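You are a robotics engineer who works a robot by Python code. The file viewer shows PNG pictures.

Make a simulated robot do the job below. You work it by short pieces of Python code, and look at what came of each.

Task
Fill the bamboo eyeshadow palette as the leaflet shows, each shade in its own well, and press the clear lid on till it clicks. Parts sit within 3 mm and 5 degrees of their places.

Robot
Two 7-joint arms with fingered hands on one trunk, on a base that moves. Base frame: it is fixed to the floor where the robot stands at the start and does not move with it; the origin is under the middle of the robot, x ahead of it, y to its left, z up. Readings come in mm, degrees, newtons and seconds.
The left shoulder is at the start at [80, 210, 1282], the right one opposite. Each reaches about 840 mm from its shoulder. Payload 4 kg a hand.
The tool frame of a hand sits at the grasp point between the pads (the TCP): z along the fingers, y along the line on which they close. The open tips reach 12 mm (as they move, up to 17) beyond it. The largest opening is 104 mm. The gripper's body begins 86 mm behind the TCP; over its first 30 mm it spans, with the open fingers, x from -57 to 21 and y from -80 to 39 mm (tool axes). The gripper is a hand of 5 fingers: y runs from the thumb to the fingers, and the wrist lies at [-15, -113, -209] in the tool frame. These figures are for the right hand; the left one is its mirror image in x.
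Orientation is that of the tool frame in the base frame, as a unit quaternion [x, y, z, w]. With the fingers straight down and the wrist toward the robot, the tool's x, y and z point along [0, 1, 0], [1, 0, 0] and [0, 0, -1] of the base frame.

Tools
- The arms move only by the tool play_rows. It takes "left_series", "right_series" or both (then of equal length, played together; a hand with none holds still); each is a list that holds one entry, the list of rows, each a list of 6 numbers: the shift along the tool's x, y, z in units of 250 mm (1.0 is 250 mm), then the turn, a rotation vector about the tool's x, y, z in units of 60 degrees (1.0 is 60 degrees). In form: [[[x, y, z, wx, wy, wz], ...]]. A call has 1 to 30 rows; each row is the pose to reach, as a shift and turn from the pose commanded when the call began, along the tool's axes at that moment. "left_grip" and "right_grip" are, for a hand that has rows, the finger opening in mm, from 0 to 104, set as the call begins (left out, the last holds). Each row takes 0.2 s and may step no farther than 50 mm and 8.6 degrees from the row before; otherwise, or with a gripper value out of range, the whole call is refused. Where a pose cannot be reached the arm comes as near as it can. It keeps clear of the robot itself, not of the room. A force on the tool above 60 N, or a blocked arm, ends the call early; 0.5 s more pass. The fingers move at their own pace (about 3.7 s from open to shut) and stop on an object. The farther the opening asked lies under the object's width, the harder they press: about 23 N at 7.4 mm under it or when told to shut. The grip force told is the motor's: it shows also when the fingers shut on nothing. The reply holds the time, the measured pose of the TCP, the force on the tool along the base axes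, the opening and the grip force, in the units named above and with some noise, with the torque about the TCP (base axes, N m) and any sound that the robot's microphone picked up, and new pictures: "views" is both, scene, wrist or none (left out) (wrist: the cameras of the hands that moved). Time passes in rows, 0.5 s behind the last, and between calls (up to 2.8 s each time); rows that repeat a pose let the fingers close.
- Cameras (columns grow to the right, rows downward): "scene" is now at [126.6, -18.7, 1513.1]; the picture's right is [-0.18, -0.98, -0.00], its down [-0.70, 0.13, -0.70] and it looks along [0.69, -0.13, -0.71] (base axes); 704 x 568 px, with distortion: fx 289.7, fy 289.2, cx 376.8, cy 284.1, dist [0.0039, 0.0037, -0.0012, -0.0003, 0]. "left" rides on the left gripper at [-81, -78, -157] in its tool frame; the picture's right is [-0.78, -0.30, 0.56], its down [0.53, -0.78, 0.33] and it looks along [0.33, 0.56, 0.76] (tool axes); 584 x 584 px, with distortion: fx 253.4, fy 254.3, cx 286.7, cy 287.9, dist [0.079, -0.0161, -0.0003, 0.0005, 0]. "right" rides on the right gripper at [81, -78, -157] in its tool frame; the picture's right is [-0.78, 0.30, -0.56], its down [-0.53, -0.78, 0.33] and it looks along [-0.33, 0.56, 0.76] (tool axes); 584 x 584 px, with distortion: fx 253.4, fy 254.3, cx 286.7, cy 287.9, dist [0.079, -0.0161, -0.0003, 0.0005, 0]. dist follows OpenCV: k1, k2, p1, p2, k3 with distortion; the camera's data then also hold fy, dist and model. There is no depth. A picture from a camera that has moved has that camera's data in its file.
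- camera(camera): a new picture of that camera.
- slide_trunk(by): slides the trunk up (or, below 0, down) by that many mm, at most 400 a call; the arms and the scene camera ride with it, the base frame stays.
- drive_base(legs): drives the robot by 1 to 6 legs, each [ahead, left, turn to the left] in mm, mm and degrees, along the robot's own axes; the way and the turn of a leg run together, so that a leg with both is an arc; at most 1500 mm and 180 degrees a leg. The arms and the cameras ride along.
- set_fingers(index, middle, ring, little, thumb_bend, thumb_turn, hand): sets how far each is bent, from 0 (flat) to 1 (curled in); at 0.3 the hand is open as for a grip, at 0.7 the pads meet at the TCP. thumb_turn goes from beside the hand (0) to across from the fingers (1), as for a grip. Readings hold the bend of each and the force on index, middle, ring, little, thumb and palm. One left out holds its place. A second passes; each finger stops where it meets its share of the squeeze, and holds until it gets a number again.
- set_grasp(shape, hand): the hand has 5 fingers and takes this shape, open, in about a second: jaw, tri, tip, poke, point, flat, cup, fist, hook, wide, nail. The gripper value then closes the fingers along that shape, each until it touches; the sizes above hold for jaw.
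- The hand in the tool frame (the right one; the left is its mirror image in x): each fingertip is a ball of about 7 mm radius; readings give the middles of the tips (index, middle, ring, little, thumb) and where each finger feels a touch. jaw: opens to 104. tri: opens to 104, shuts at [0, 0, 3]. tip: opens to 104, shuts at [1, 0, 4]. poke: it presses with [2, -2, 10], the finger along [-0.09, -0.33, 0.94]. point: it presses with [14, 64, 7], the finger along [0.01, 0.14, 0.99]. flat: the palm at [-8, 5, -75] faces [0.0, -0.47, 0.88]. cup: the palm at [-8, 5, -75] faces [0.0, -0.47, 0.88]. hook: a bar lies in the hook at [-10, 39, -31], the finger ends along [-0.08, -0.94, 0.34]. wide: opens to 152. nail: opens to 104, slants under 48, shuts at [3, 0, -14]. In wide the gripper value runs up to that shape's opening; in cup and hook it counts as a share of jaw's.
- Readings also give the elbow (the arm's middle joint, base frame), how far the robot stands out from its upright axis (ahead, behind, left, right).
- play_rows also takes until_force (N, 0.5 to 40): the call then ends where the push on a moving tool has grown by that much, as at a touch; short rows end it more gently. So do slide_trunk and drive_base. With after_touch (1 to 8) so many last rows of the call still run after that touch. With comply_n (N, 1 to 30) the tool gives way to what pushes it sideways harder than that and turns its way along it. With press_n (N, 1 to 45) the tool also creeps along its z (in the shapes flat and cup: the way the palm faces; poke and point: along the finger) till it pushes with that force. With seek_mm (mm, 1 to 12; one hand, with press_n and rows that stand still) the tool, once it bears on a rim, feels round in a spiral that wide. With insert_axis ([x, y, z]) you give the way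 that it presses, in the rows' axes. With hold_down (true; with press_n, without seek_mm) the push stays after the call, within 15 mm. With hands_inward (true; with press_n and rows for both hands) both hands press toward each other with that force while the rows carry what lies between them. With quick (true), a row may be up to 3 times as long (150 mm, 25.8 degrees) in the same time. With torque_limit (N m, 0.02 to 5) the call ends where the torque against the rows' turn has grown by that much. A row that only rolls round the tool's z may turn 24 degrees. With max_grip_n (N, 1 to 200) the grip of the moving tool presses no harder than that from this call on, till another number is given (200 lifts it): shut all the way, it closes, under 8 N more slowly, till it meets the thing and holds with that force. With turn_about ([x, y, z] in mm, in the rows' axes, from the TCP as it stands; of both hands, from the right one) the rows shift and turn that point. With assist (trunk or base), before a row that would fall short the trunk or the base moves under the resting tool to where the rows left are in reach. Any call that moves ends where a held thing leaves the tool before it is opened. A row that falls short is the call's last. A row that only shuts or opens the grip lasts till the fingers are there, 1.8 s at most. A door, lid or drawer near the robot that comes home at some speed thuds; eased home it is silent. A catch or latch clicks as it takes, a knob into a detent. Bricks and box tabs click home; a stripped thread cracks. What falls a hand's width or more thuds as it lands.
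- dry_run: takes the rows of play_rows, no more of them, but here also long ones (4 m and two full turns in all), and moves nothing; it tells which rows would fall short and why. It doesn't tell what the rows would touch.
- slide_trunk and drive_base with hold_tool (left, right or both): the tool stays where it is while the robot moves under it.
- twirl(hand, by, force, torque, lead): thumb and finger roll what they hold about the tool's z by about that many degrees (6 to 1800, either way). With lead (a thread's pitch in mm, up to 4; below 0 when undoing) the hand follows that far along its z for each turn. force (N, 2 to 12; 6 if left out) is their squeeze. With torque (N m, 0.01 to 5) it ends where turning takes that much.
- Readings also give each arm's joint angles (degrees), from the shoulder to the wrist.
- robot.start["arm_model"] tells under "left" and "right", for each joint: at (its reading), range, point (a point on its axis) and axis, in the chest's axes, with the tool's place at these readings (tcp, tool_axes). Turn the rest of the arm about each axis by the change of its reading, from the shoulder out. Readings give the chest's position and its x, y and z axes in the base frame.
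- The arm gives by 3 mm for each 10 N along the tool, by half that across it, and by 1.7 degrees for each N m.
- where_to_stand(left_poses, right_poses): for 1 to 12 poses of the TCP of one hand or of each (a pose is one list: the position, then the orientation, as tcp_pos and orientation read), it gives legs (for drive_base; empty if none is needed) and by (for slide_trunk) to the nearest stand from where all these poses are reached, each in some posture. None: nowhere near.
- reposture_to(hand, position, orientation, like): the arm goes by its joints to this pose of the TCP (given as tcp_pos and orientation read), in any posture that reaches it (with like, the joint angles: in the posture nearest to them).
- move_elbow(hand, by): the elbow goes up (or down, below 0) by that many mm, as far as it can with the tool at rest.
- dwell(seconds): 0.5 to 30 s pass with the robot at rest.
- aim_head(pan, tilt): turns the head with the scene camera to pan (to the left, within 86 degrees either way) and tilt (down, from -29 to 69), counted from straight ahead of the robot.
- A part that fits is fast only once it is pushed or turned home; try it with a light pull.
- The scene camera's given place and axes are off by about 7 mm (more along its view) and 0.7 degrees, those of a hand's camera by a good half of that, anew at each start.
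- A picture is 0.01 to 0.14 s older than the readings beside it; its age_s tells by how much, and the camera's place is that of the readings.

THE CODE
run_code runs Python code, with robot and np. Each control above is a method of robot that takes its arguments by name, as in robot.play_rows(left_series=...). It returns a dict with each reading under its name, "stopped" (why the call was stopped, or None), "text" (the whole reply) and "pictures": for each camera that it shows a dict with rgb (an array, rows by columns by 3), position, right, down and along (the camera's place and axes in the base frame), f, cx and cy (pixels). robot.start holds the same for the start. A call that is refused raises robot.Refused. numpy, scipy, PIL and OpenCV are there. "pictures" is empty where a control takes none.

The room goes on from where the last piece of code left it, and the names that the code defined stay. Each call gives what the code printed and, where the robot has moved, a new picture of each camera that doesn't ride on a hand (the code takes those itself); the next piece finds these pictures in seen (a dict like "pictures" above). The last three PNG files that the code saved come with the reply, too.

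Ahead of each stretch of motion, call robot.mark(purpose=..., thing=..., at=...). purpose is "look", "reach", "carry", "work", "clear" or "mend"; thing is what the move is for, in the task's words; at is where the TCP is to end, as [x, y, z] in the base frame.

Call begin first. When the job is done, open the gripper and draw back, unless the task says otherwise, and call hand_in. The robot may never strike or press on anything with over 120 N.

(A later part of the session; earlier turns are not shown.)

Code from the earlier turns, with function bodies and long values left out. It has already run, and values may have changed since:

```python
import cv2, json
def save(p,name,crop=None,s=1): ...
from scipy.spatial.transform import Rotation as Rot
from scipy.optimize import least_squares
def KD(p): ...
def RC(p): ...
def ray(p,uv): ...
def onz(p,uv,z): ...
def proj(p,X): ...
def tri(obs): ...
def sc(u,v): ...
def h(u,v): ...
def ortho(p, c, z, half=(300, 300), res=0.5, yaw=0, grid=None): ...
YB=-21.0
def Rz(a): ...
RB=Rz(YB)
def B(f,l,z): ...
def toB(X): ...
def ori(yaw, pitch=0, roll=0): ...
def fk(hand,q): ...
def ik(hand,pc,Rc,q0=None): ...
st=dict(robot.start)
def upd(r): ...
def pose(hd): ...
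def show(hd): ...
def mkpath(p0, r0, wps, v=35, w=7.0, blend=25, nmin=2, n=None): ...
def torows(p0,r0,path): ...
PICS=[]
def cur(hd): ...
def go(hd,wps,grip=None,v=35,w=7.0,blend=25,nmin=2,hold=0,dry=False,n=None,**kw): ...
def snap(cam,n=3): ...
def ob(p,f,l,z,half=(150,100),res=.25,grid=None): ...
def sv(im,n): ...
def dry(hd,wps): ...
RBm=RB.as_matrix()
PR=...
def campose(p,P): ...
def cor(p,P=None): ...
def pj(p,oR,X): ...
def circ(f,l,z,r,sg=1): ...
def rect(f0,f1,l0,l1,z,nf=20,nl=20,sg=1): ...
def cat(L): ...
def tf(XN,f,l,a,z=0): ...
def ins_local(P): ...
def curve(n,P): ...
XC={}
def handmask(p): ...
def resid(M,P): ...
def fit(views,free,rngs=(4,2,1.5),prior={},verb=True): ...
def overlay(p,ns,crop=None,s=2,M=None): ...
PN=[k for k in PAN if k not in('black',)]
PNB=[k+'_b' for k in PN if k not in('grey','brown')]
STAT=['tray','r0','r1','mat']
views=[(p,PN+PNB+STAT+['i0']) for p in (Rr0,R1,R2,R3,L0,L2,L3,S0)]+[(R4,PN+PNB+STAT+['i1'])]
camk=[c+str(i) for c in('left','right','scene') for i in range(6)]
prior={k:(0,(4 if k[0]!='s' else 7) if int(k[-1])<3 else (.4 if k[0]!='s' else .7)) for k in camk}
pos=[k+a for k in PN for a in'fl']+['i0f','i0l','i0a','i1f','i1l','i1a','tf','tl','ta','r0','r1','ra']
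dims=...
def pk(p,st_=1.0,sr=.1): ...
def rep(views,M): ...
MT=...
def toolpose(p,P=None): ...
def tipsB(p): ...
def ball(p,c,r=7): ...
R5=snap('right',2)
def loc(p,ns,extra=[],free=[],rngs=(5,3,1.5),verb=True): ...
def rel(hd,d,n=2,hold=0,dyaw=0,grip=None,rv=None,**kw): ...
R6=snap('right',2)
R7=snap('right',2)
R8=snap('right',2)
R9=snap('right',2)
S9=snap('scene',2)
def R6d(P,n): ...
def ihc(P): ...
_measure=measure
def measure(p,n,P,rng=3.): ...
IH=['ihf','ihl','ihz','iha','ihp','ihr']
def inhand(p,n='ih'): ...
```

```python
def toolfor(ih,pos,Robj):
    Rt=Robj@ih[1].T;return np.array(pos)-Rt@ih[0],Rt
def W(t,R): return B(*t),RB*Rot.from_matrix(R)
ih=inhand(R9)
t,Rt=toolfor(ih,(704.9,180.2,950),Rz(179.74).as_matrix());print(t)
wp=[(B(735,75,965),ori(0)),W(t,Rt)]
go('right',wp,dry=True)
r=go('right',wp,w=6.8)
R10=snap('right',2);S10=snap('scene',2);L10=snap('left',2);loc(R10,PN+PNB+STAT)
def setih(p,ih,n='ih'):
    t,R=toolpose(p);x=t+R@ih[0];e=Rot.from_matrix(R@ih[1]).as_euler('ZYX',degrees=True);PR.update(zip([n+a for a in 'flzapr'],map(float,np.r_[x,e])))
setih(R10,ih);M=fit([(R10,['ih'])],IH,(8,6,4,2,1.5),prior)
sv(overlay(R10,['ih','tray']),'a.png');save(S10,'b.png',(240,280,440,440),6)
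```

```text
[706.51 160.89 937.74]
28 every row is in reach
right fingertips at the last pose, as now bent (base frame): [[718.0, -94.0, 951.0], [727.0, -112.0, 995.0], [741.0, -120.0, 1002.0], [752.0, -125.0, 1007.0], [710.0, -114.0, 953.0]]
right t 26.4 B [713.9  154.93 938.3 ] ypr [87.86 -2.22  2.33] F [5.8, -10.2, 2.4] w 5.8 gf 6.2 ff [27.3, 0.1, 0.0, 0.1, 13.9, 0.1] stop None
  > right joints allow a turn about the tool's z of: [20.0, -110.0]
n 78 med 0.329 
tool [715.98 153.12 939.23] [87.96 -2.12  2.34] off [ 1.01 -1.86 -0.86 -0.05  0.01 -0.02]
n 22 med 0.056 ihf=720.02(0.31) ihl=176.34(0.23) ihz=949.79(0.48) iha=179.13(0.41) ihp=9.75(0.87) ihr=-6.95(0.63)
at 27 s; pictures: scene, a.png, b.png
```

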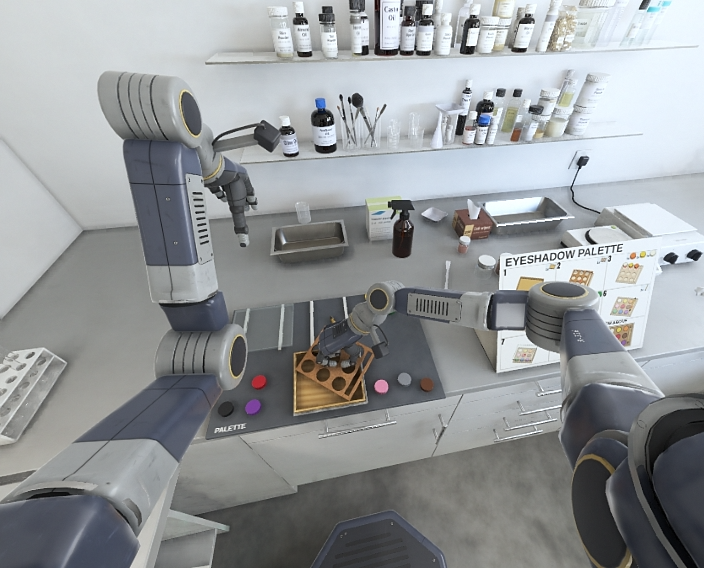

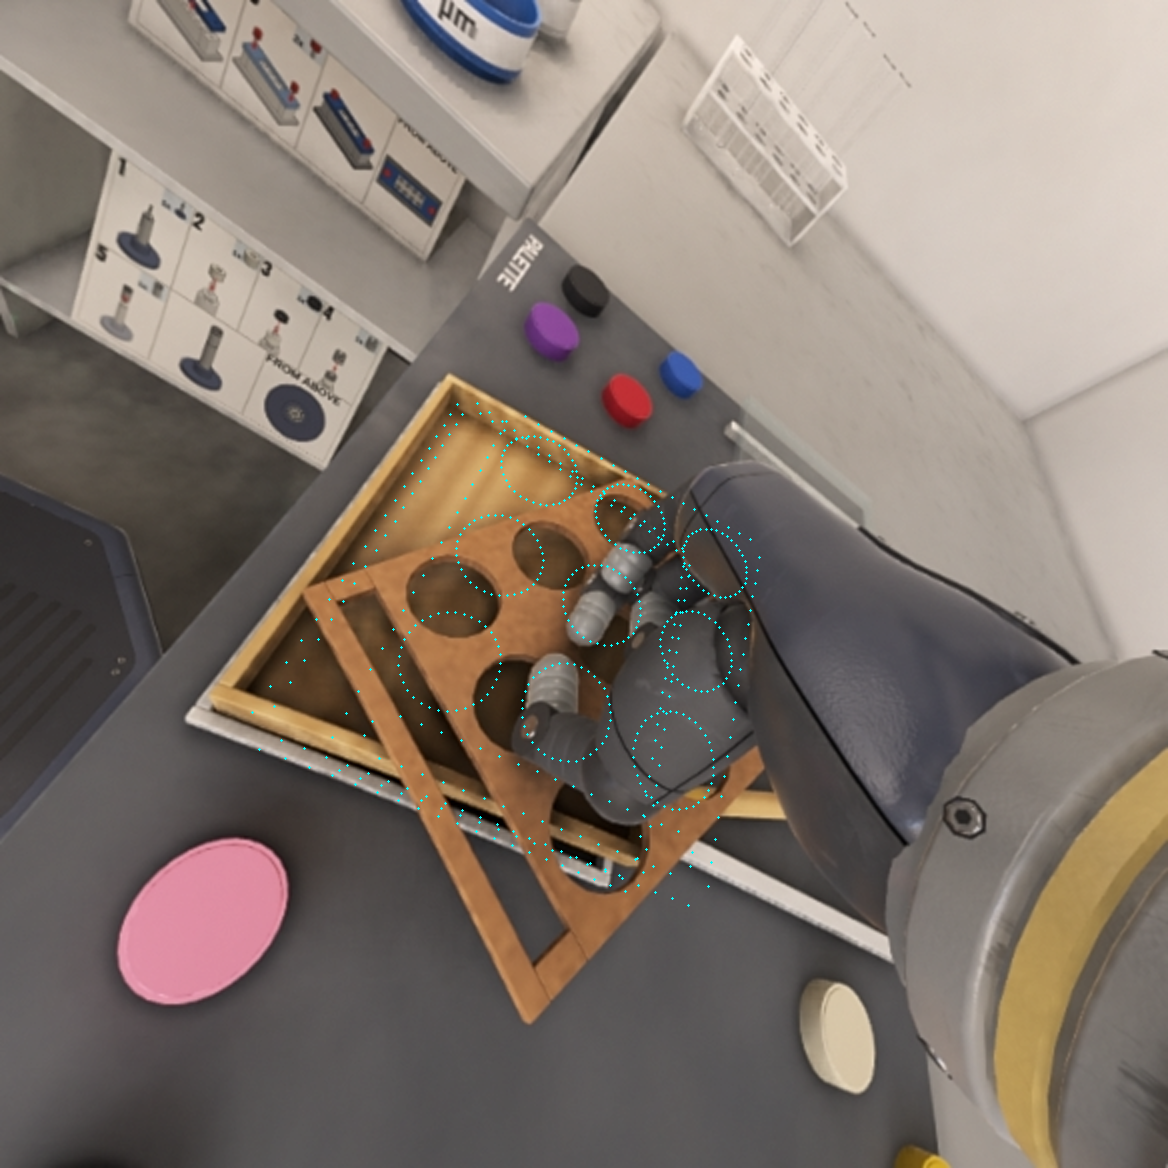

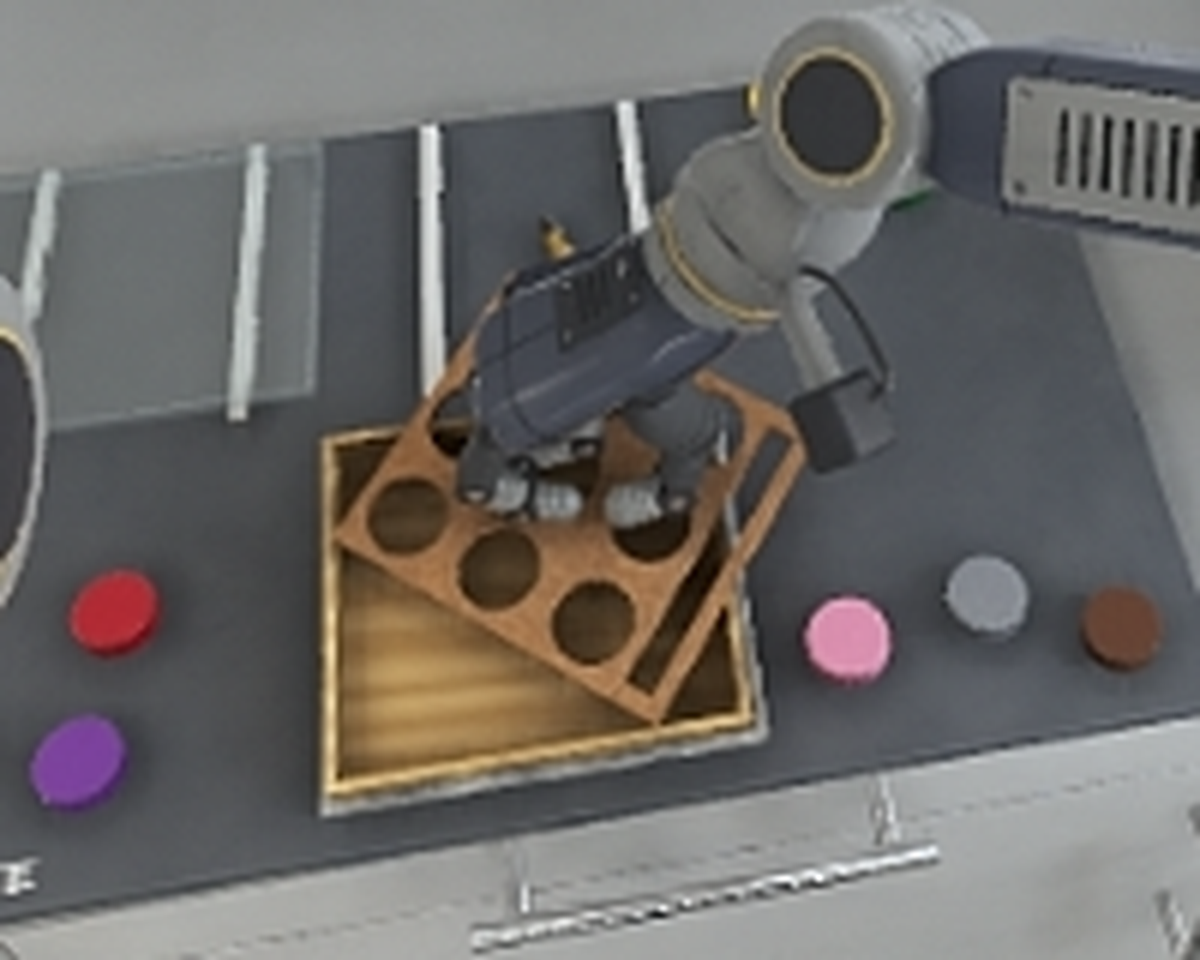

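```python
OFF=np.zeros(3)
for p in PICS: p['E']=(RBm.copy(),OFF.copy())
def campose(p,P):
    Rm,of=p['E'];c=p['cam'];R=Rm.T@RC(p);o=Rm.T@(p['position']-of)
    o=o+R@np.array([P[c+'0'],P[c+'1'],P[c+'2']]);R=R@cv2.Rodrigues(np.radians([P[c+'3'],P[c+'4'],P[c+'5']]))[0]
    k='p%d_'%p['id']
    if k+'0' in P:
        o=o+np.array([P[k+'0'],P[k+'1'],P[k+'2']]);R=R@cv2.Rodrigues(np.radians([P[k+'3'],P[k+'4'],P[k+'5']]))[0]
    if p.get('g'):
        G=Rz(P['ga']).as_matrix();c0=np.array([705,170,0.]);o=G.T@(o-c0-[P['gf'],P['gl'],0])+c0;R=G.T@R
    return o,R
def toolpose(p,P=None):
    P=P or PR;k='p%d_'%p['id'];g=lambda i:P.get(k+str(i),0.);Rm,of=p['E']
    R=Rm.T@RC(p)@cv2.Rodrigues(np.radians([g(3),g(4),g(5)]))[0];o=Rm.T@(p['position']-of)+[g(0),g(1),g(2)]
    t,Rm=MT[p['cam']];Rt=R@Rm.T;return o-Rt@t,Rt
_snap=snap
def snap(cam,n=2):
    p=_snap(cam,n);p['E']=(RBm.copy(),OFF.copy());return p
def B(f,l,z): return RB.apply([f,l,z])+OFF
def toB(X): return RB.inv().apply(np.array(X)-OFF)
ALL=PN+PNB+STAT
views+=[(p,ALL+['i1']) for p in(R5,R6,R7)]+[(R8,ALL),(R9,PN+PNB+['tray','r0'])]
PR.update(i1f=759.87,i1l=-39.43,i1a=.12)
pks=sum([pk(p,.8,.05) for p,_ in views],[])
M=fit(views,camk+pos+dims+pks,(2,1.5),prior);rep(views,M)
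for p in (R7,R8):print(toolpose(p)[0],tipsB(p)[[0,4]])
sv(ob(S10,760,170,925,(200,170),.35,20),'a.png');sv(ob(cor(L10),760,220,925,(200,170),.35,20),'b.png')
print(r['text'])
```

```text
n 6150 med 0.089 left0=-0.68(1.65) left1=-0.15(1.24) left2=5.43(1.88) left3=-0.34(0.09) left4=0.38(0.10) left5=0.06(0.11) right0=1.63(1.38) right1=4.77(0.99) right2=-1.97(1.78) right3=0.02(0.08) right4=-0.03(0.06) right5=-0.08(0.10) scene0=-0.54(3.01) scene1=7.69(2.83) scene2=-22.32(2.41) scene3=-0.07(0.16) scene4=0.19(0.19) scene5=0.14(0.13) creamf=902.55(0.69) creaml=71.37(0.71) yellowf=952.64(0.73) yellowl=30.00(0.77) orangef=948.86(0.67) orangel=-53.81(0.74) greenf=892.72(0.59) greenl=-19.88(0.64) pinkf=661.96(0.50) pinkl=49.76(0.46) greyf=669.86(0.44) greyl=-8.65(0.43) brownf=647.42(0.54) brownl=-58.32(0.50) bluef=757.41(1.20) bluel=403.54(1.04) redf=724.35(1.05) redl=338.17(0.90) purplef=665.07(1.06) purplel=344.51(0.90) i0f=779.04(0.46) i0l=-15.59(0.47) i0a=0.82(0.14) i1f=760.53(0.43) i1l=-39.39(0.44) i1a=0.16(0.14) tf=705.32(0.69) tl=170.64(0.62) ta=-0.24(0.14) r0=110.02(0.72) r1=209.66(0.84) ra=-0.25(0.13) zm=912.70(2.35) zp=922.67(2.35) zi=917.09(2.35) zt=928.86(2.34) zr=919.83(2.36) mf0=616.08(0.72) mf1=973.62(0.92) ml0=-97.30(0.64) ml1=438.03(1.18) rp=15.81(0.05) rh=16.50(0.05) pit=43.85(0.09) ia=65.15(0.14) il=85.19(0.18) ir=65.21(0.23) s0=65.95(0.15) s1=78.66(0.17) sa=57.37(0.15) tha=65.93(0.13) thb=75.87(0.15) tw=3.76(0.07) rw=4.02(0.08) rf0=809.81(10.00) rf1=966.08(1.00) leftb=0.25(0.03) rightb=0.20(0.03) sceneb=0.10(0.04)
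2 right 0.09 [-0.71  0.03  0.2  -0.01 -0.02  0.01]
4 right 0.12 [ 0.45 -0.58 -0.2   0.01  0.01 -0.01]
7 right 0.08 [ 0.02 -0.61 -0.33  0.    0.03 -0.05]
8 right 0.09 [ 1.31  1.36 -0.16  0.03 -0.06 -0.03]
1 left 0.15 [ 0.12 -0.12  0.31  0.03 -0.    0.01]
6 left 0.11 [-0.1  -0.4  -0.88 -0.04  0.01 -0.02]
10 left 0.11 [ 0.15  0.65  0.43 -0.   -0.    0.02]
0 scene 0.06 [-0.27 -0.04  0.14 -0.    0.    0.  ]
14 right 0.09 [ 0.27  0.13 -0.46 -0.   -0.02 -0.01]
16 right 0.09 [-0.34 -0.2   0.07 -0.01 -0.    0.04]
17 right 0.09 [-0.35  0.74 -0.73 -0.01 -0.02  0.01]
18 right 0.08 [ 0.22  0.51  1.36 -0.01  0.02  0.  ]
19 right 0.08 [-0.53 -0.22  0.28  0.    0.02  0.02]
20 right 0.09 [-0.26 -1.25  0.   -0.    0.03  0.01]
[758.68 -17.71 905.36] [[760.56 -37.47 919.7 ]
 [760.58   2.73 919.82]]
[758.35 -18.32 904.89] [[763.19 -28.06 917.83]
 [760.88  -5.26 919.85]]
time: 26.4
left_tcp_pos: [883.3, -41.1, 1284.5]
left_orientation: [0.822, 0.57, 0.0, -0.002]
left_contact_force: [0.4, 0.2, 0.8]
left_moment: [-0.01, 0.0, 0.02]
left_width: 103.5
left_finger_force: 0.0
left_shape: jaw
left_bend: [0.3, 0.3, 0.3, 0.3, 0.3, 0.97]
left_finger forces: [0.0, 0.0, 0.0, 0.0, 0.0, 0.0]
left_fingertips: [[-6.0, 58.5, 3.6], [10.6, 59.0, 4.7], [27.8, 59.4, 0.1], [42.9, 57.4, -19.1], [-0.1, -59.5, 1.4]]
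left_joint angles: [-5.7, 70.7, -3.9, 80.4, -1.4, -114.3, 7.2]
left_elbow: [672.2, 91.6, 1224.2]
right_tcp_pos: [722.0, -111.2, 938.3]
right_orientation: [0.2, 0.979, 0.023, -0.016]
right_contact_force: [5.8, -10.2, 2.4]
right_moment: [0.05, 0.08, -0.26]
right_width: 5.8
right_finger_force: 6.2
right_shape: nail
right_bend: [0.75, 1.0, 1.0, 1.0, 0.5, 1.0]
right_finger forces: [27.3, 0.1, 0.0, 0.1, 13.9, 0.1]
right_fingertips: [[4.0, 8.2, -13.6], [-9.2, -3.1, -58.0], [-25.3, -4.6, -64.3], [-37.3, -5.6, -70.7], [8.1, -16.0, -13.3]]
right_touch: [[7.3, 9.3, -5.8], -, -, -, [5.8, -11.6, -6.6]]
right_joint angles: [24.9, 67.6, -102.1, 71.3, 105.6, -45.0, -53.7]
right_elbow: [458.1, -393.3, 1232.0]
right joints allow a turn about the tool's z of: [20.0, -110.0]
trunk travel left (down, up): [-717.0, 123.0]
robot x, y, heading: [271.8, 46.4, -20.6]
stands out: [676.0, 270.0, 279.0, 413.0]
chest position: [279.2, 41.4, 1341.1]
chest axes: [[0.9357, -0.3527, -0.0048], [0.3527, 0.9357, 0.0015], [0.0039, -0.0031, 1.0]]
head pan, tilt: [-10.6, 45.1]
at 27 s; pictures: a.png, b.png
```

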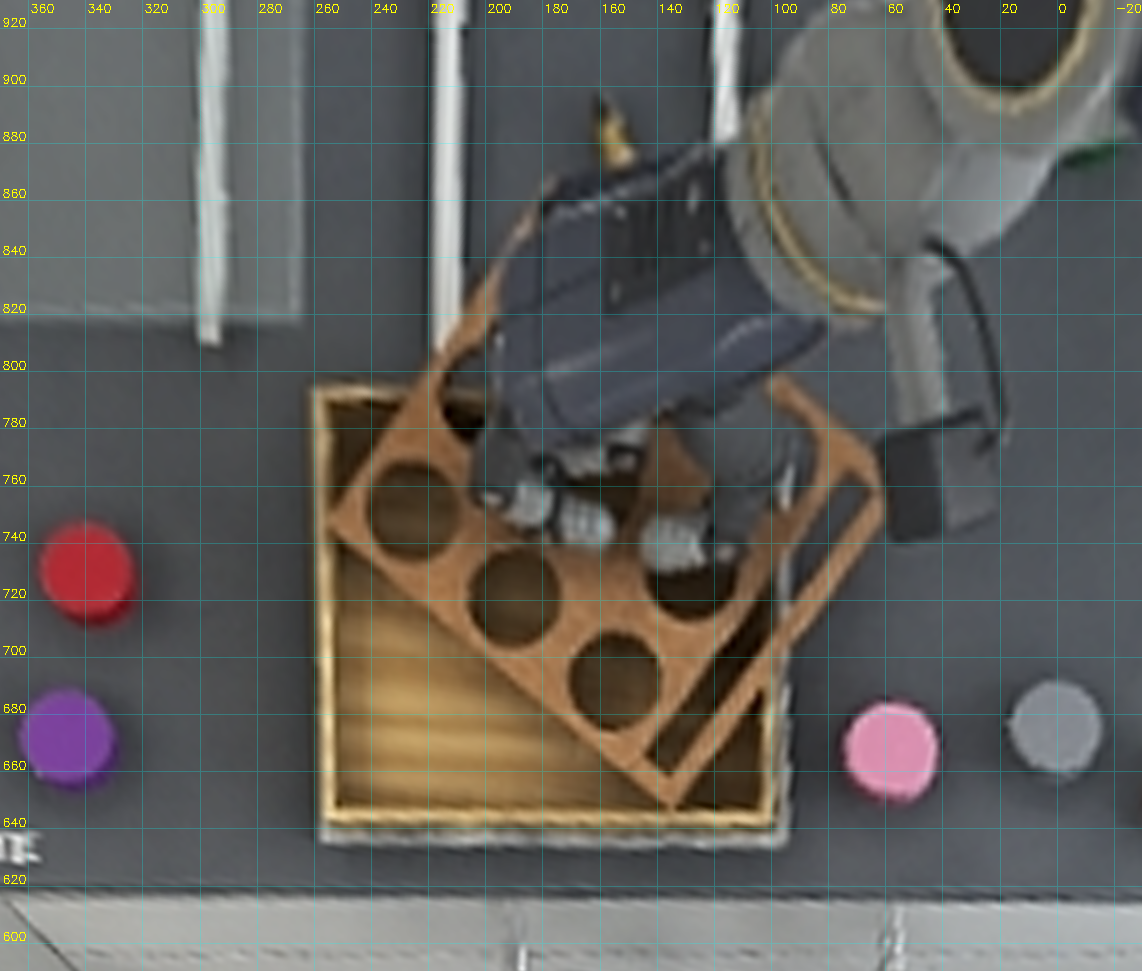

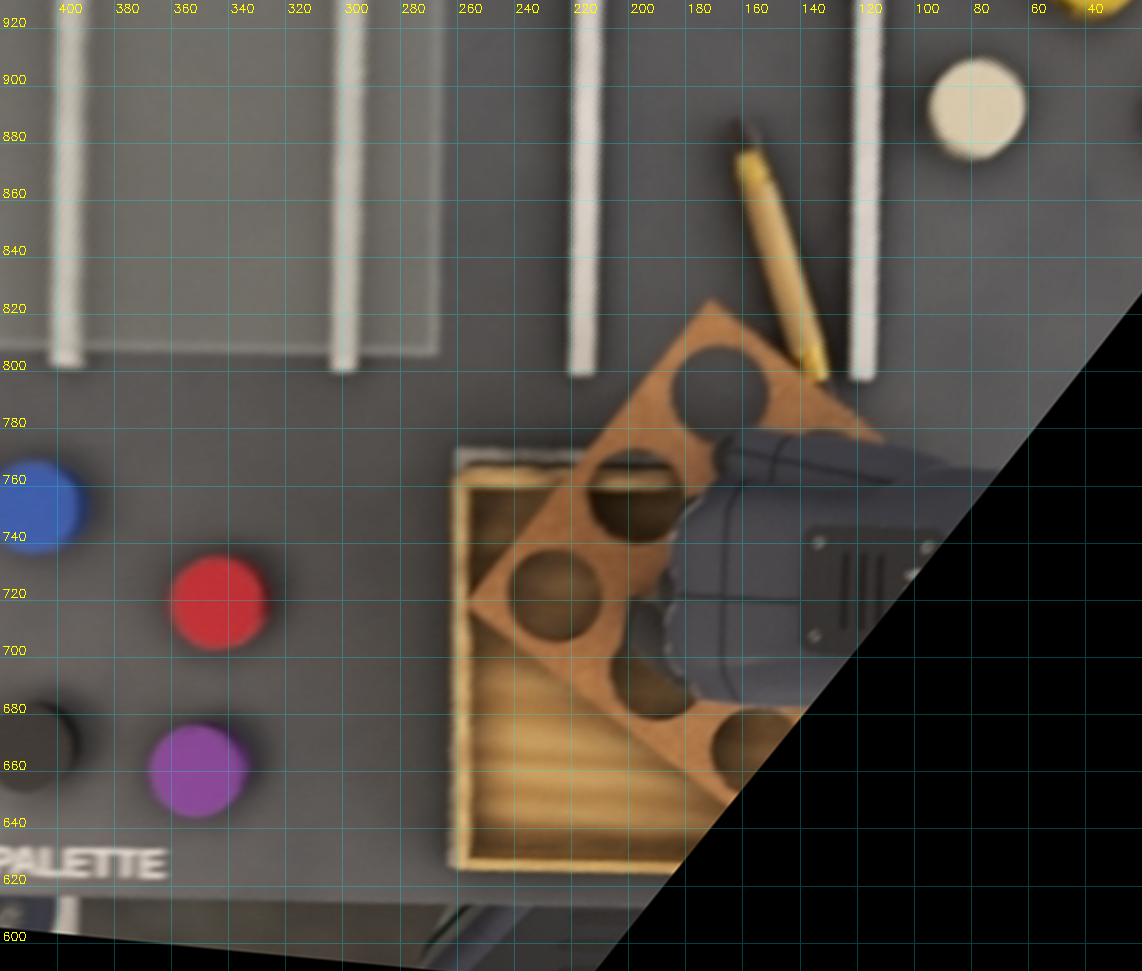

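```python
def newepoch(ps,ns,init=(0,0,0),rngs=(8,6,4,2,1.5)):
    global RB,RBm,OFF,YB
    PR.update(gf=init[0]*1.,gl=init[1]*1.,ga=init[2]*1.);ks=[]
    for p in ps:
        p['g']=True;k=pk(p,.8,.05);ks+=k;PR.update({a:0. for a in k})
    M=fit([(p,ns) for p in ps],['gf','gl','ga']+ks,rngs,prior);rep([(p,ns) for p in ps],M)
    G=Rz(PR['ga']).as_matrix();c0=np.array([705,170,0.])
    OFF=OFF+RBm@(c0+[PR['gf'],PR['gl'],0]-G@c0);YB+=PR['ga'];RB=Rz(YB);RBm=RB.as_matrix()
    for p in ps:p['g']=False;p['E']=(RBm.copy(),OFF.copy())
    print(OFF,YB)
newepoch([R10,L10,S10],PN+PNB+['tray','r0','r1'],(-9,9,0))
# insert pose from corners
loc_=np.array([[PR['ia'],PR['il'],0],[-PR['ia'],PR['il'],0],[PR['pit'],PR['pit'],0],[PR['pit'],0,0]])
uvs=np.array([h(305,590),h(530,1023),h(453,596),h(550,556)])
loc2=np.array([[PR['ia'],-PR['ir'],0],[PR['ia'],PR['il'],0]]);uv2=np.array([[240+337.5/6-.5,280+538.5/6-.5],[240+657.5/6-.5,280+718.5/6-.5]])
def f(x):
    R=Rot.from_euler('ZYX',x[3:],degrees=True).as_matrix()
    return np.r_[(pj(R10,campose(R10,PR),loc_@R.T+x[:3])-uvs).ravel(),(pj(S10,campose(S10,PR),loc2@R.T+x[:3])-uv2).ravel()]
s_=least_squares(f,[725,160,945,142,15,0]);print(s_.x,s_.fun)
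PR.update(zip(IH,map(float,s_.x)));M=fit([(R10,['ih'])],IH,(3,2,1.5),prior)
sv(overlay(R10,['ih','tray']+PN),'a.png')
print(toolpose(R10),tipsB(R10)[[0,4]],inhand(R10))
def corners():
    return np.array([[a*PR['ia'],b,0] for a in(1,-1) for b in(PR['il'],-PR['ir'])])@R6d(PR,'ih').T+[PR['ihf'],PR['ihl'],PR['ihz']]
print(corners());print((tipsB(R10)[[0,4]]-[PR['ihf'],PR['ihl'],PR['ihz']])@R6d(PR,'ih'))
```

```text
n 754 med 0.147 gf=-8.90(0.54) gl=8.33(0.53) ga=-0.57(0.04)
22 right 0.11 [ 0.53  0.14  0.29 -0.01  0.05  0.03]
24 left 0.17 [-0.83  0.53  0.7  -0.07 -0.03  0.  ]
23 scene 0.15 [ 0.29 -0.68  0.01  0.01  0.03  0.  ]
[-4.35 18.16  0.  ] -21.573747854892428
[738.21 156.14 950.78 141.42  11.14  -4.74] [-1.07  0.05  0.02 -0.06  1.28  0.17  0.3   0.5  -0.89  0.33 -0.52  1.26]
n 85 med 0.085 ihf=737.39(0.12) ihl=155.89(0.09) ihz=953.18(0.26) iha=141.22(0.13) ihp=11.50(0.31) ihr=-5.88(0.29)
(array([724.68, 147.14, 940.48]), array([[-1.  ,  0.03, -0.04],
       [ 0.02,  1.  ,  0.04],
       [ 0.04,  0.04, -1.  ]])) [[721.44 154.9  954.54]
 [716.7  130.84 953.48]] (array([-11.96,   9.55, -12.84]), array([[ 0.77,  0.58,  0.26],
       [ 0.59, -0.81,  0.08],
       [ 0.25,  0.09, -0.96]]))
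[[635.9  128.73 931.63]
 [727.22 247.28 946.74]
 [735.43  48.75 957.61]
 [826.75 167.3  972.71]]
[[11.31 10.33  4.77]
 [ 0.37 32.28  3.71]]
at 27 s; pictures: a.png
```

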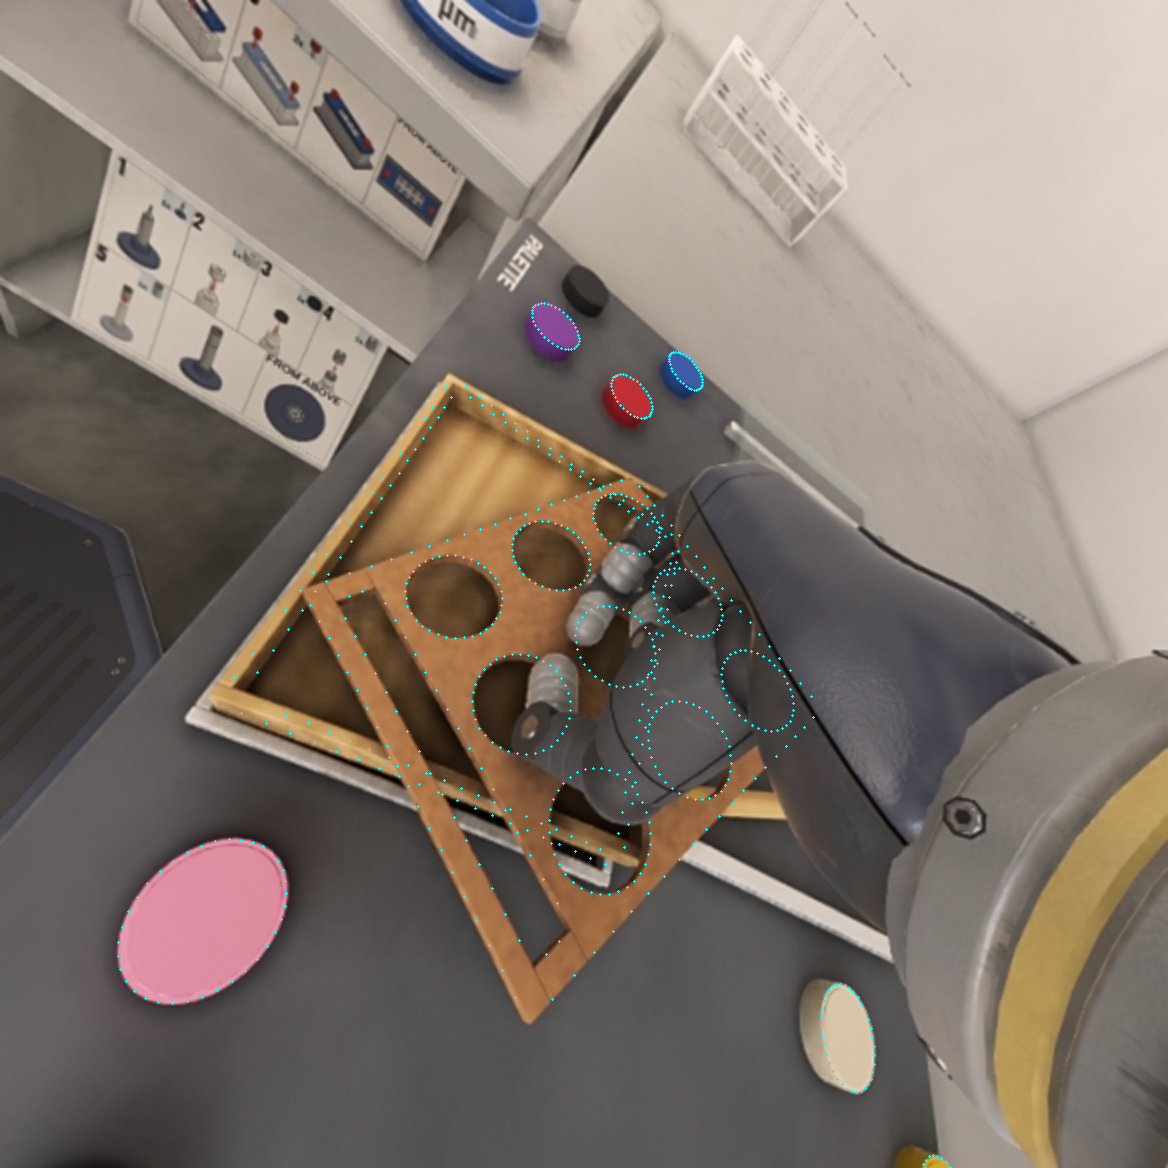

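```python
_curve=curve
PR.update(tz=0.,tp=0.,tr=0.)
TR0={k:PR[k] for k in('tf','tl','ta','tz','tp','tr')}
def curve(n,P):
    if n=='tray':
        a,b,w=P['tha'],P['thb'],P['tw'];X,N=cat([rect(-a,a,-b,b,0,sg=-1),rect(-a-w,a+w,-b-w,b+w,0)]);R=R6d(P,'t')
        return X@R.T+[P['tf'],P['tl'],P['zt']+P['tz']],N@R.T
    return _curve(n,P)
TK=list(TR0)
PR.update(tz=7.,tp=-6.,tf=703.)
M=fit([(p,['tray']) for p in(R10,L10,S10)],TK,(5,3,2,1.5),prior)
sv(overlay(R10,['tray'],(80,170,400,490),3.5),'a.png');sv(overlay(L10,['tray','ih'],(400,330,584,560),5),'b.png');sv(overlay(S10,['tray'],(280,310,400,430),8),'c.png')
```

```text
n 198 med 0.12 tf=701.45(0.12) tl=171.77(0.16) ta=-0.31(0.11) tz=11.19(0.54) tp=-9.78(0.29) tr=0.00(0.30)
at 27 s; pictures: a.png, b.png, c.png
```

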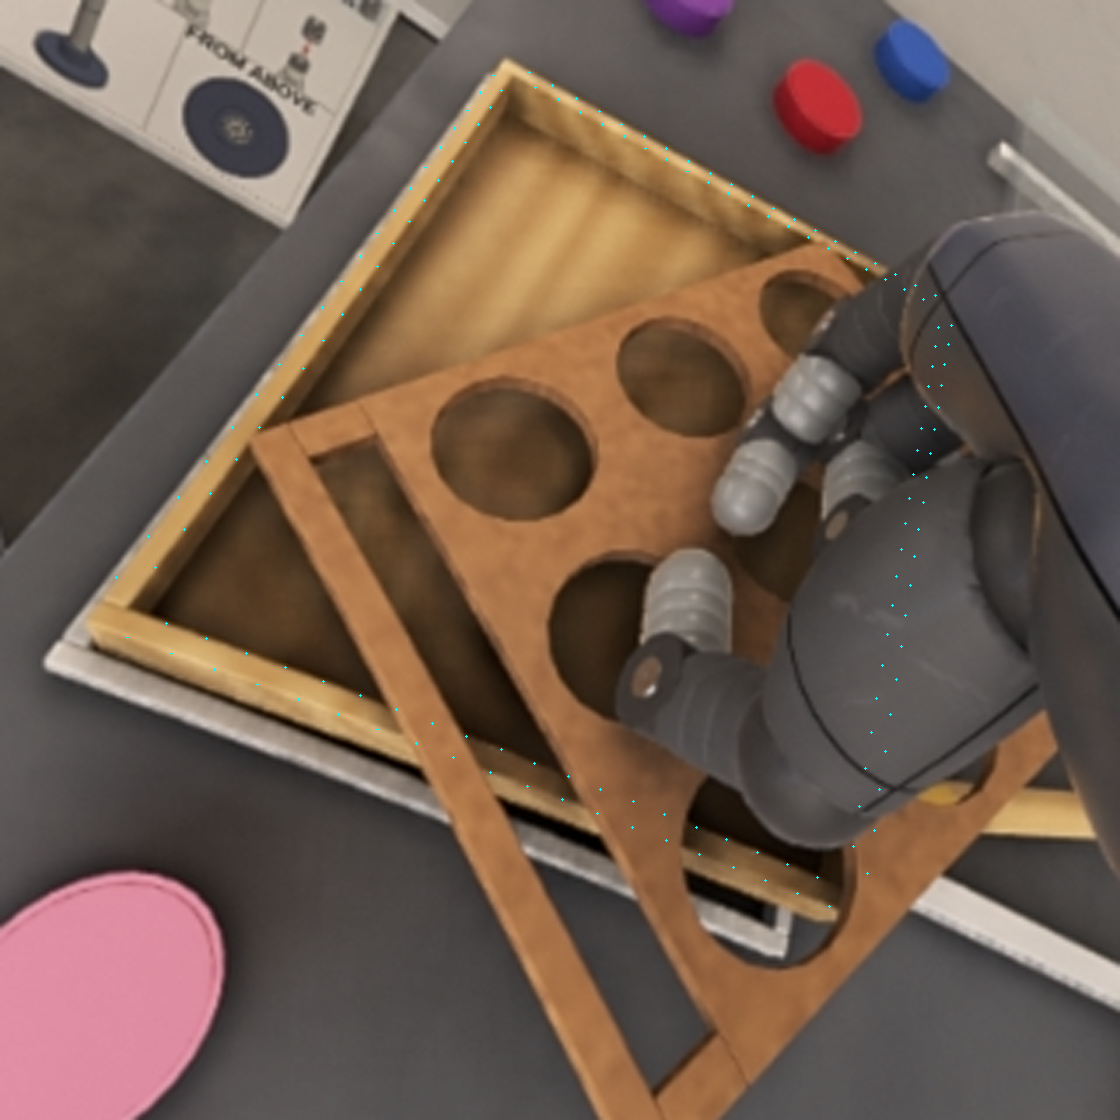

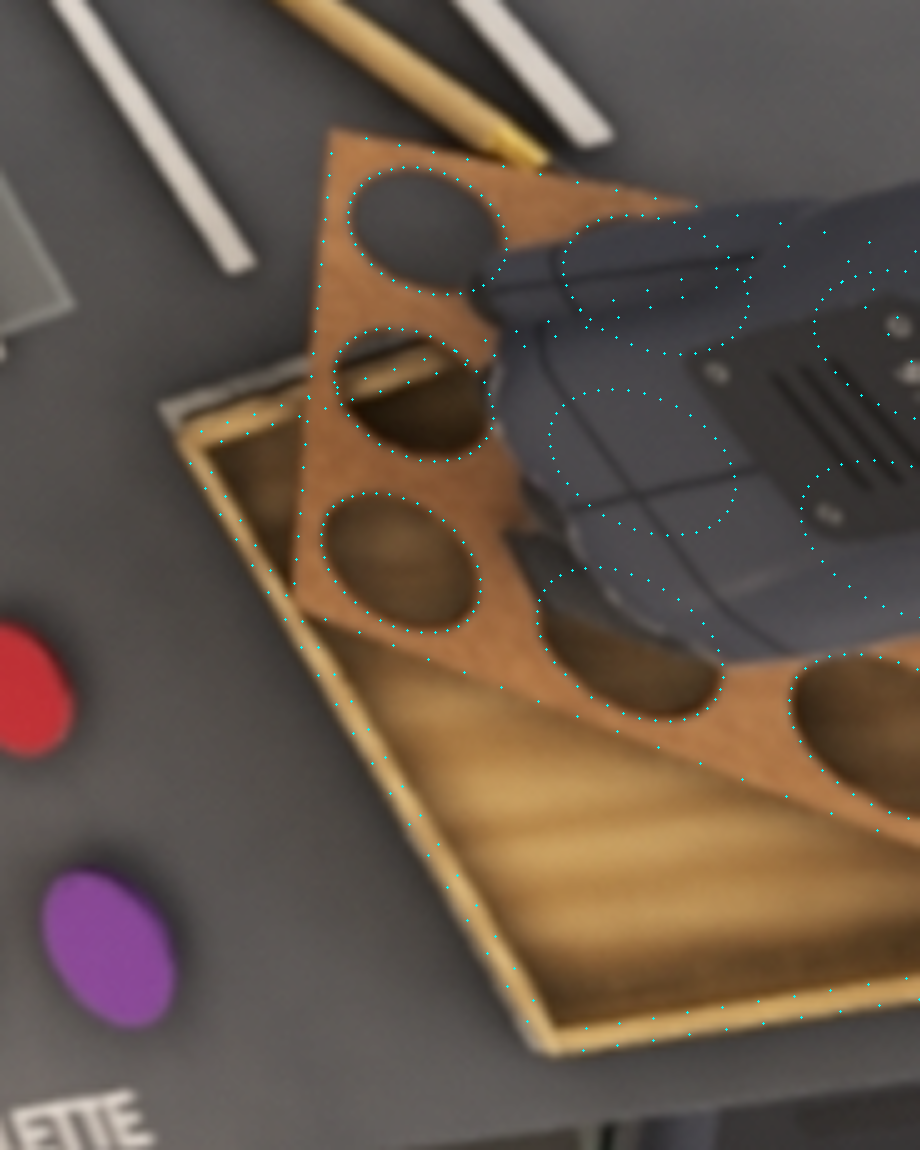

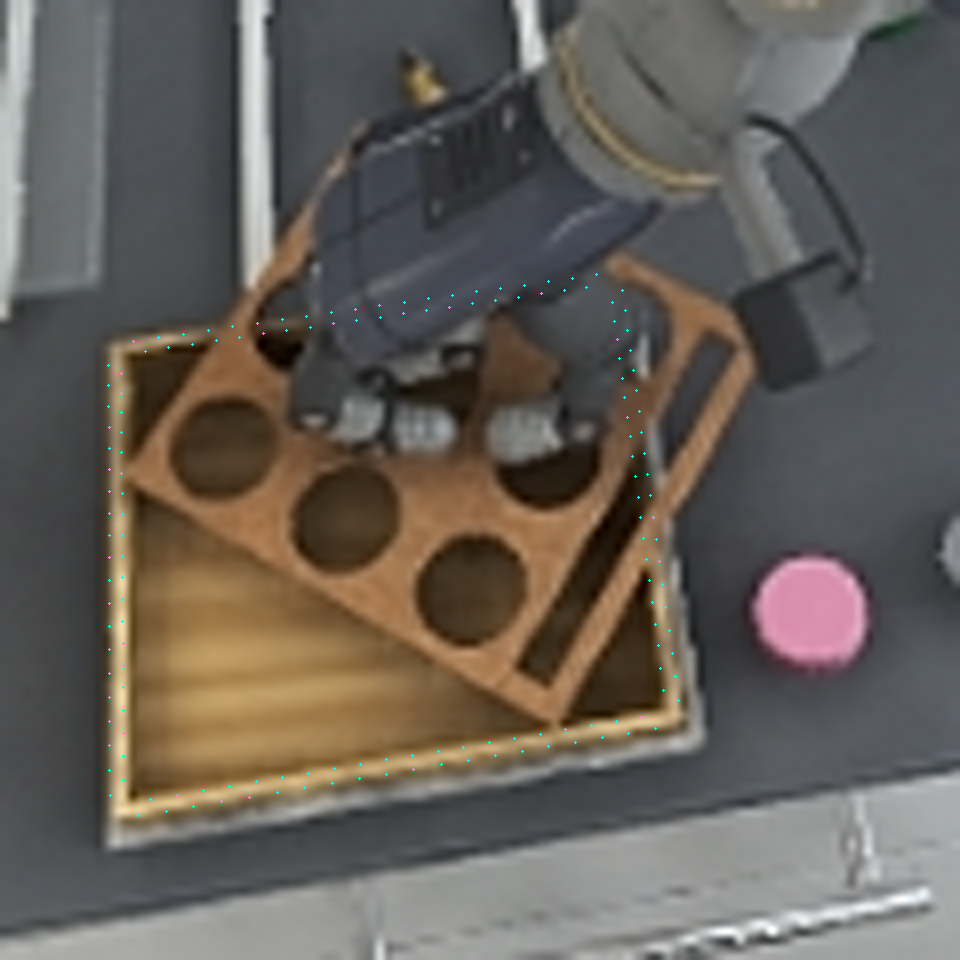

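```python
robot.mark(purpose='mend',thing='palette tray and insert',at=B(728,147,926).tolist())
p0,r0=cur('right');dR=Rot.from_rotvec(np.radians(9.3)*RB.apply([0,1,0]))
r=go('right',[(p0+RB.apply([5,-1.5,-13.5]),dR*r0),(p0+RB.apply([12.5,-7.5,-14]),dR*r0)],v=3.5,w=2.5,blend=1)
print(st['right_fingertips'],st.get('right_touch'))
R11=snap('right');S11=snap('scene');L11=snap('left')
MK=PN+PNB+['r0','r1']
newepoch([R11,L11,S11],MK,rngs=(4,2,1.5))
PR.update(TR0);M=fit([(p,['tray']) for p in(R11,L11,S11)],TK,(5,3,2,1.5),prior)
ih=inhand(R10);setih(R11,ih);M=fit([(R11,['ih'])],IH,(12,8,6,4,2,1.5),prior);print(corners(),toolpose(R11))
sv(overlay(R11,['tray','ih'],(80,170,420,540),3.2),'a.png');sv(overlay(S11,['tray'],(280,310,400,430),8),'c.png')
```

```text
right t 28.8 B [729.9  146.27 924.  ] ypr [88.9  -1.62 11.8 ] F [0.4, 0.5, 0.2] w 4.7 gf 6.0 ff [5.0, 0.0, 0.1, 0.0, 5.2, 0.0] stop None
  > right joints allow a turn about the tool's z of: [30.0, -40.0]
[[3.5, 7.7, -13.0], [-9.2, -3.1, -58.0], [-25.3, -4.6, -64.3], [-37.3, -5.6, -70.7], [3.1, -13.4, -14.7]] [[-1.3, 1.6, -7.6], None, None, None, [-0.3, -9.2, -6.8]]
n 597 med 0.118 gf=-0.73(0.54) gl=1.40(0.54) ga=0.08(0.04)
25 right 0.12 [ 0.5   0.27  0.39 -0.02  0.03 -0.  ]
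27 left 0.16 [-0.03 -0.52  0.21 -0.01  0.   -0.02]
26 scene 0.08 [-0.47  0.25  0.02 -0.02 -0.01 -0.  ]
[-4.65 18.77  0.  ] -21.49705907436343
n 198 med 0.095 tf=704.29(0.14) tl=171.09(0.15) ta=-0.17(0.11) tz=-0.32(0.45) tp=0.12(0.31) tr=-0.00(0.26)
n 11 med 0.077 ihf=745.29(0.33) ihl=153.87(0.28) ihz=943.68(0.98) iha=137.54(0.85) ihp=12.86(0.78) ihr=-0.80(1.31)
[[641.12 133.74 928.01]
 [742.3  244.99 930.07]
 [734.83  47.98 957.02]
 [836.01 159.23 959.08]] (array([730.48, 144.74, 924.36]), array([[-0.98,  0.02, -0.2 ],
       [ 0.01,  1.  ,  0.03],
       [ 0.2 ,  0.03, -0.98]]))
at 29 s; pictures: scene, a.png, c.png
```

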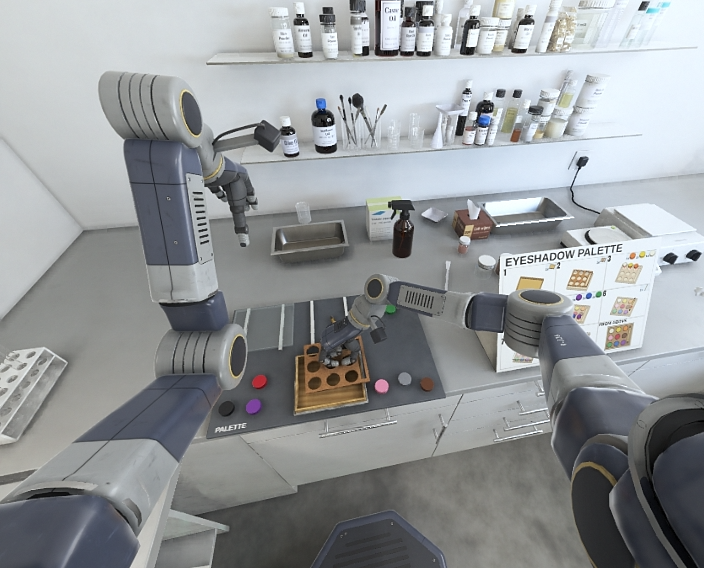

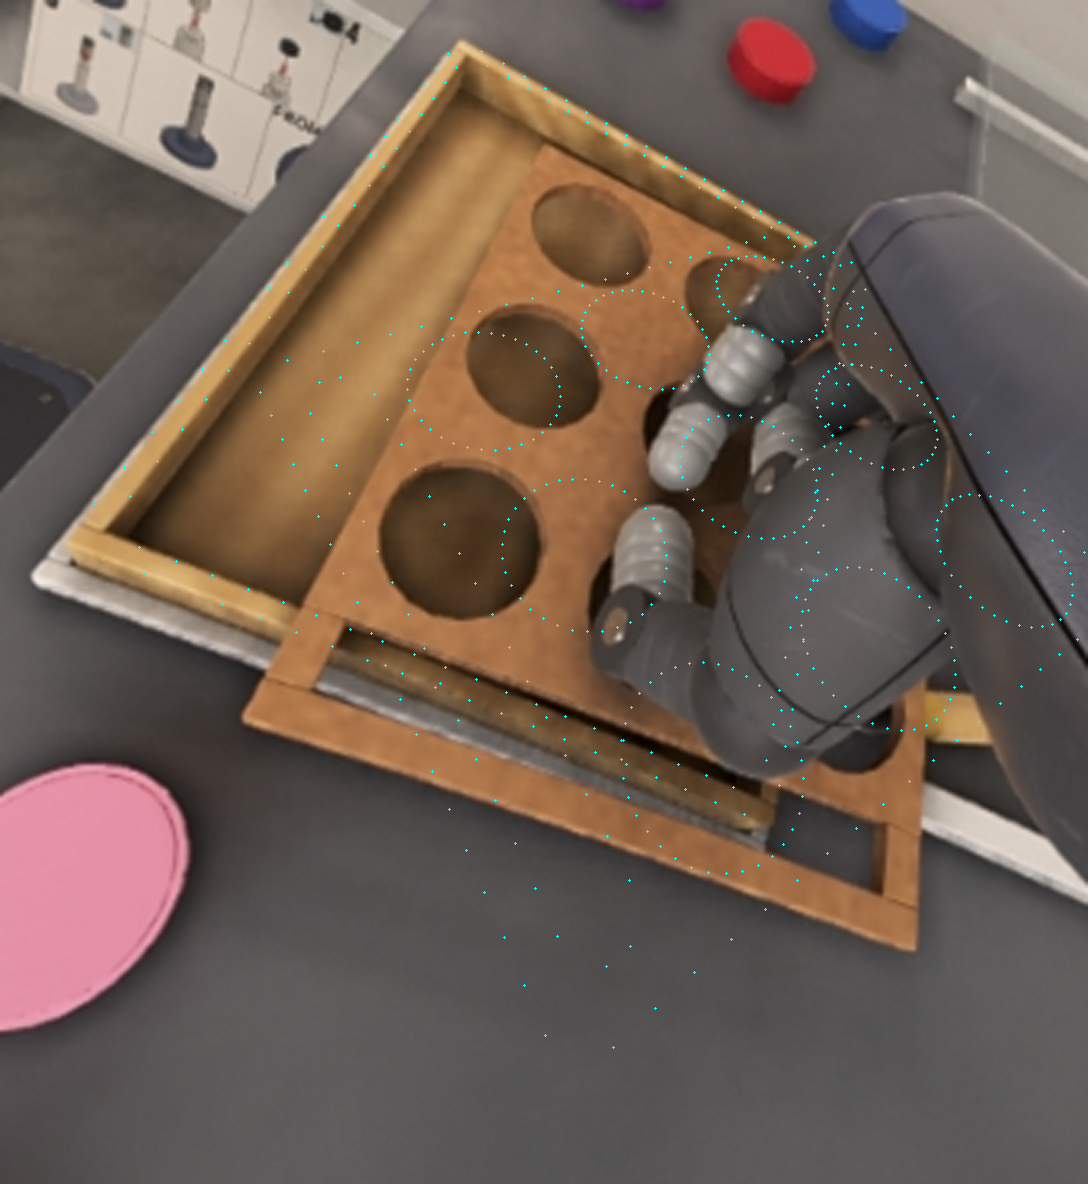

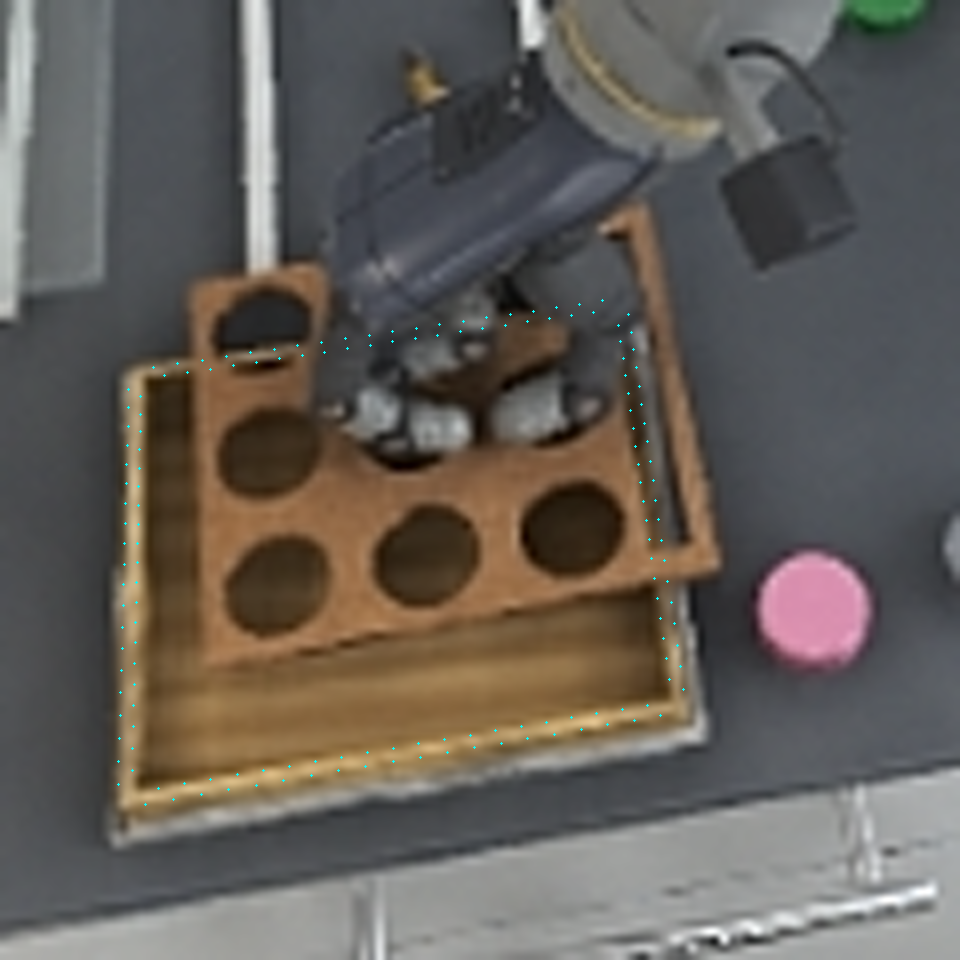

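```python
PR.update(tz=0.,tp=0.,tr=0.);M=fit([(p,['tray']) for p in(R11,L11,S11)],TK[:3],(2,1.5),prior)
def c32(u,v): return np.array([80+(u+.5)/3.2-.5,170+(v+.5)/3.2-.5])
def pnp(p,loc_,uvs,x0):
    def f(x):
        R=Rot.from_euler('ZYX',x[3:],degrees=True).as_matrix()
        return (pj(p,campose(p,PR),np.array(loc_)@R.T+x[:3])-uvs).ravel()
    s_=least_squares(f,x0);print(s_.x,s_.fun);return s_.x
x=pnp(R11,[[PR['ia'],PR['il'],0],[-PR['ia'],PR['il'],0],[PR['ia'],-PR['ir'],0],[PR['pit'],0,0]],np.array([c32(243,719),c32(916,951),c32(544,146),c32(533,364)]),[735,165,935,180,0,0])
PR.update(zip(IH,map(float,x)));M=fit([(R11,['ih'])],IH,(3,2,1.5),prior);print(corners(),inhand(R11));print((tipsB(R11)[[0,4]]-[PR['ihf'],PR['ihl'],PR['ihz']])@R6d(PR,'ih'))
sv(overlay(R11,['tray','ih'],(80,170,420,540),3.2),'a.png');sv(overlay(L11,['tray','ih'],(400,330,584,560),5),'b.png')
```

```text
n 198 med 0.115 tf=704.21(0.07) tl=170.89(0.10) ta=-0.34(0.09)
[735.58 163.57 934.71 181.21   5.99  -3.18] [-0.31 -0.27  0.13 -0.17 -0.15 -0.38  0.39  0.92]
n 86 med 0.104 ihf=736.22(0.08) ihl=163.09(0.14) ihz=933.86(0.24) iha=181.73(0.11) ihp=0.53(0.39) ihr=0.35(0.24)
[[673.66  75.97 933.78]
 [669.14 226.3  932.85]
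 [803.9   79.9  934.99]
 [799.37 230.23 934.06]] (array([-3.43, 18.72, -9.87]), array([[ 0.98, -0.04,  0.21],
       [-0.05, -1.  ,  0.03],
       [ 0.21, -0.04, -0.98]]))
[[ 6.67 10.84  4.15]
 [ 7.   32.    5.  ]]
at 29 s; pictures: a.png, b.png
```

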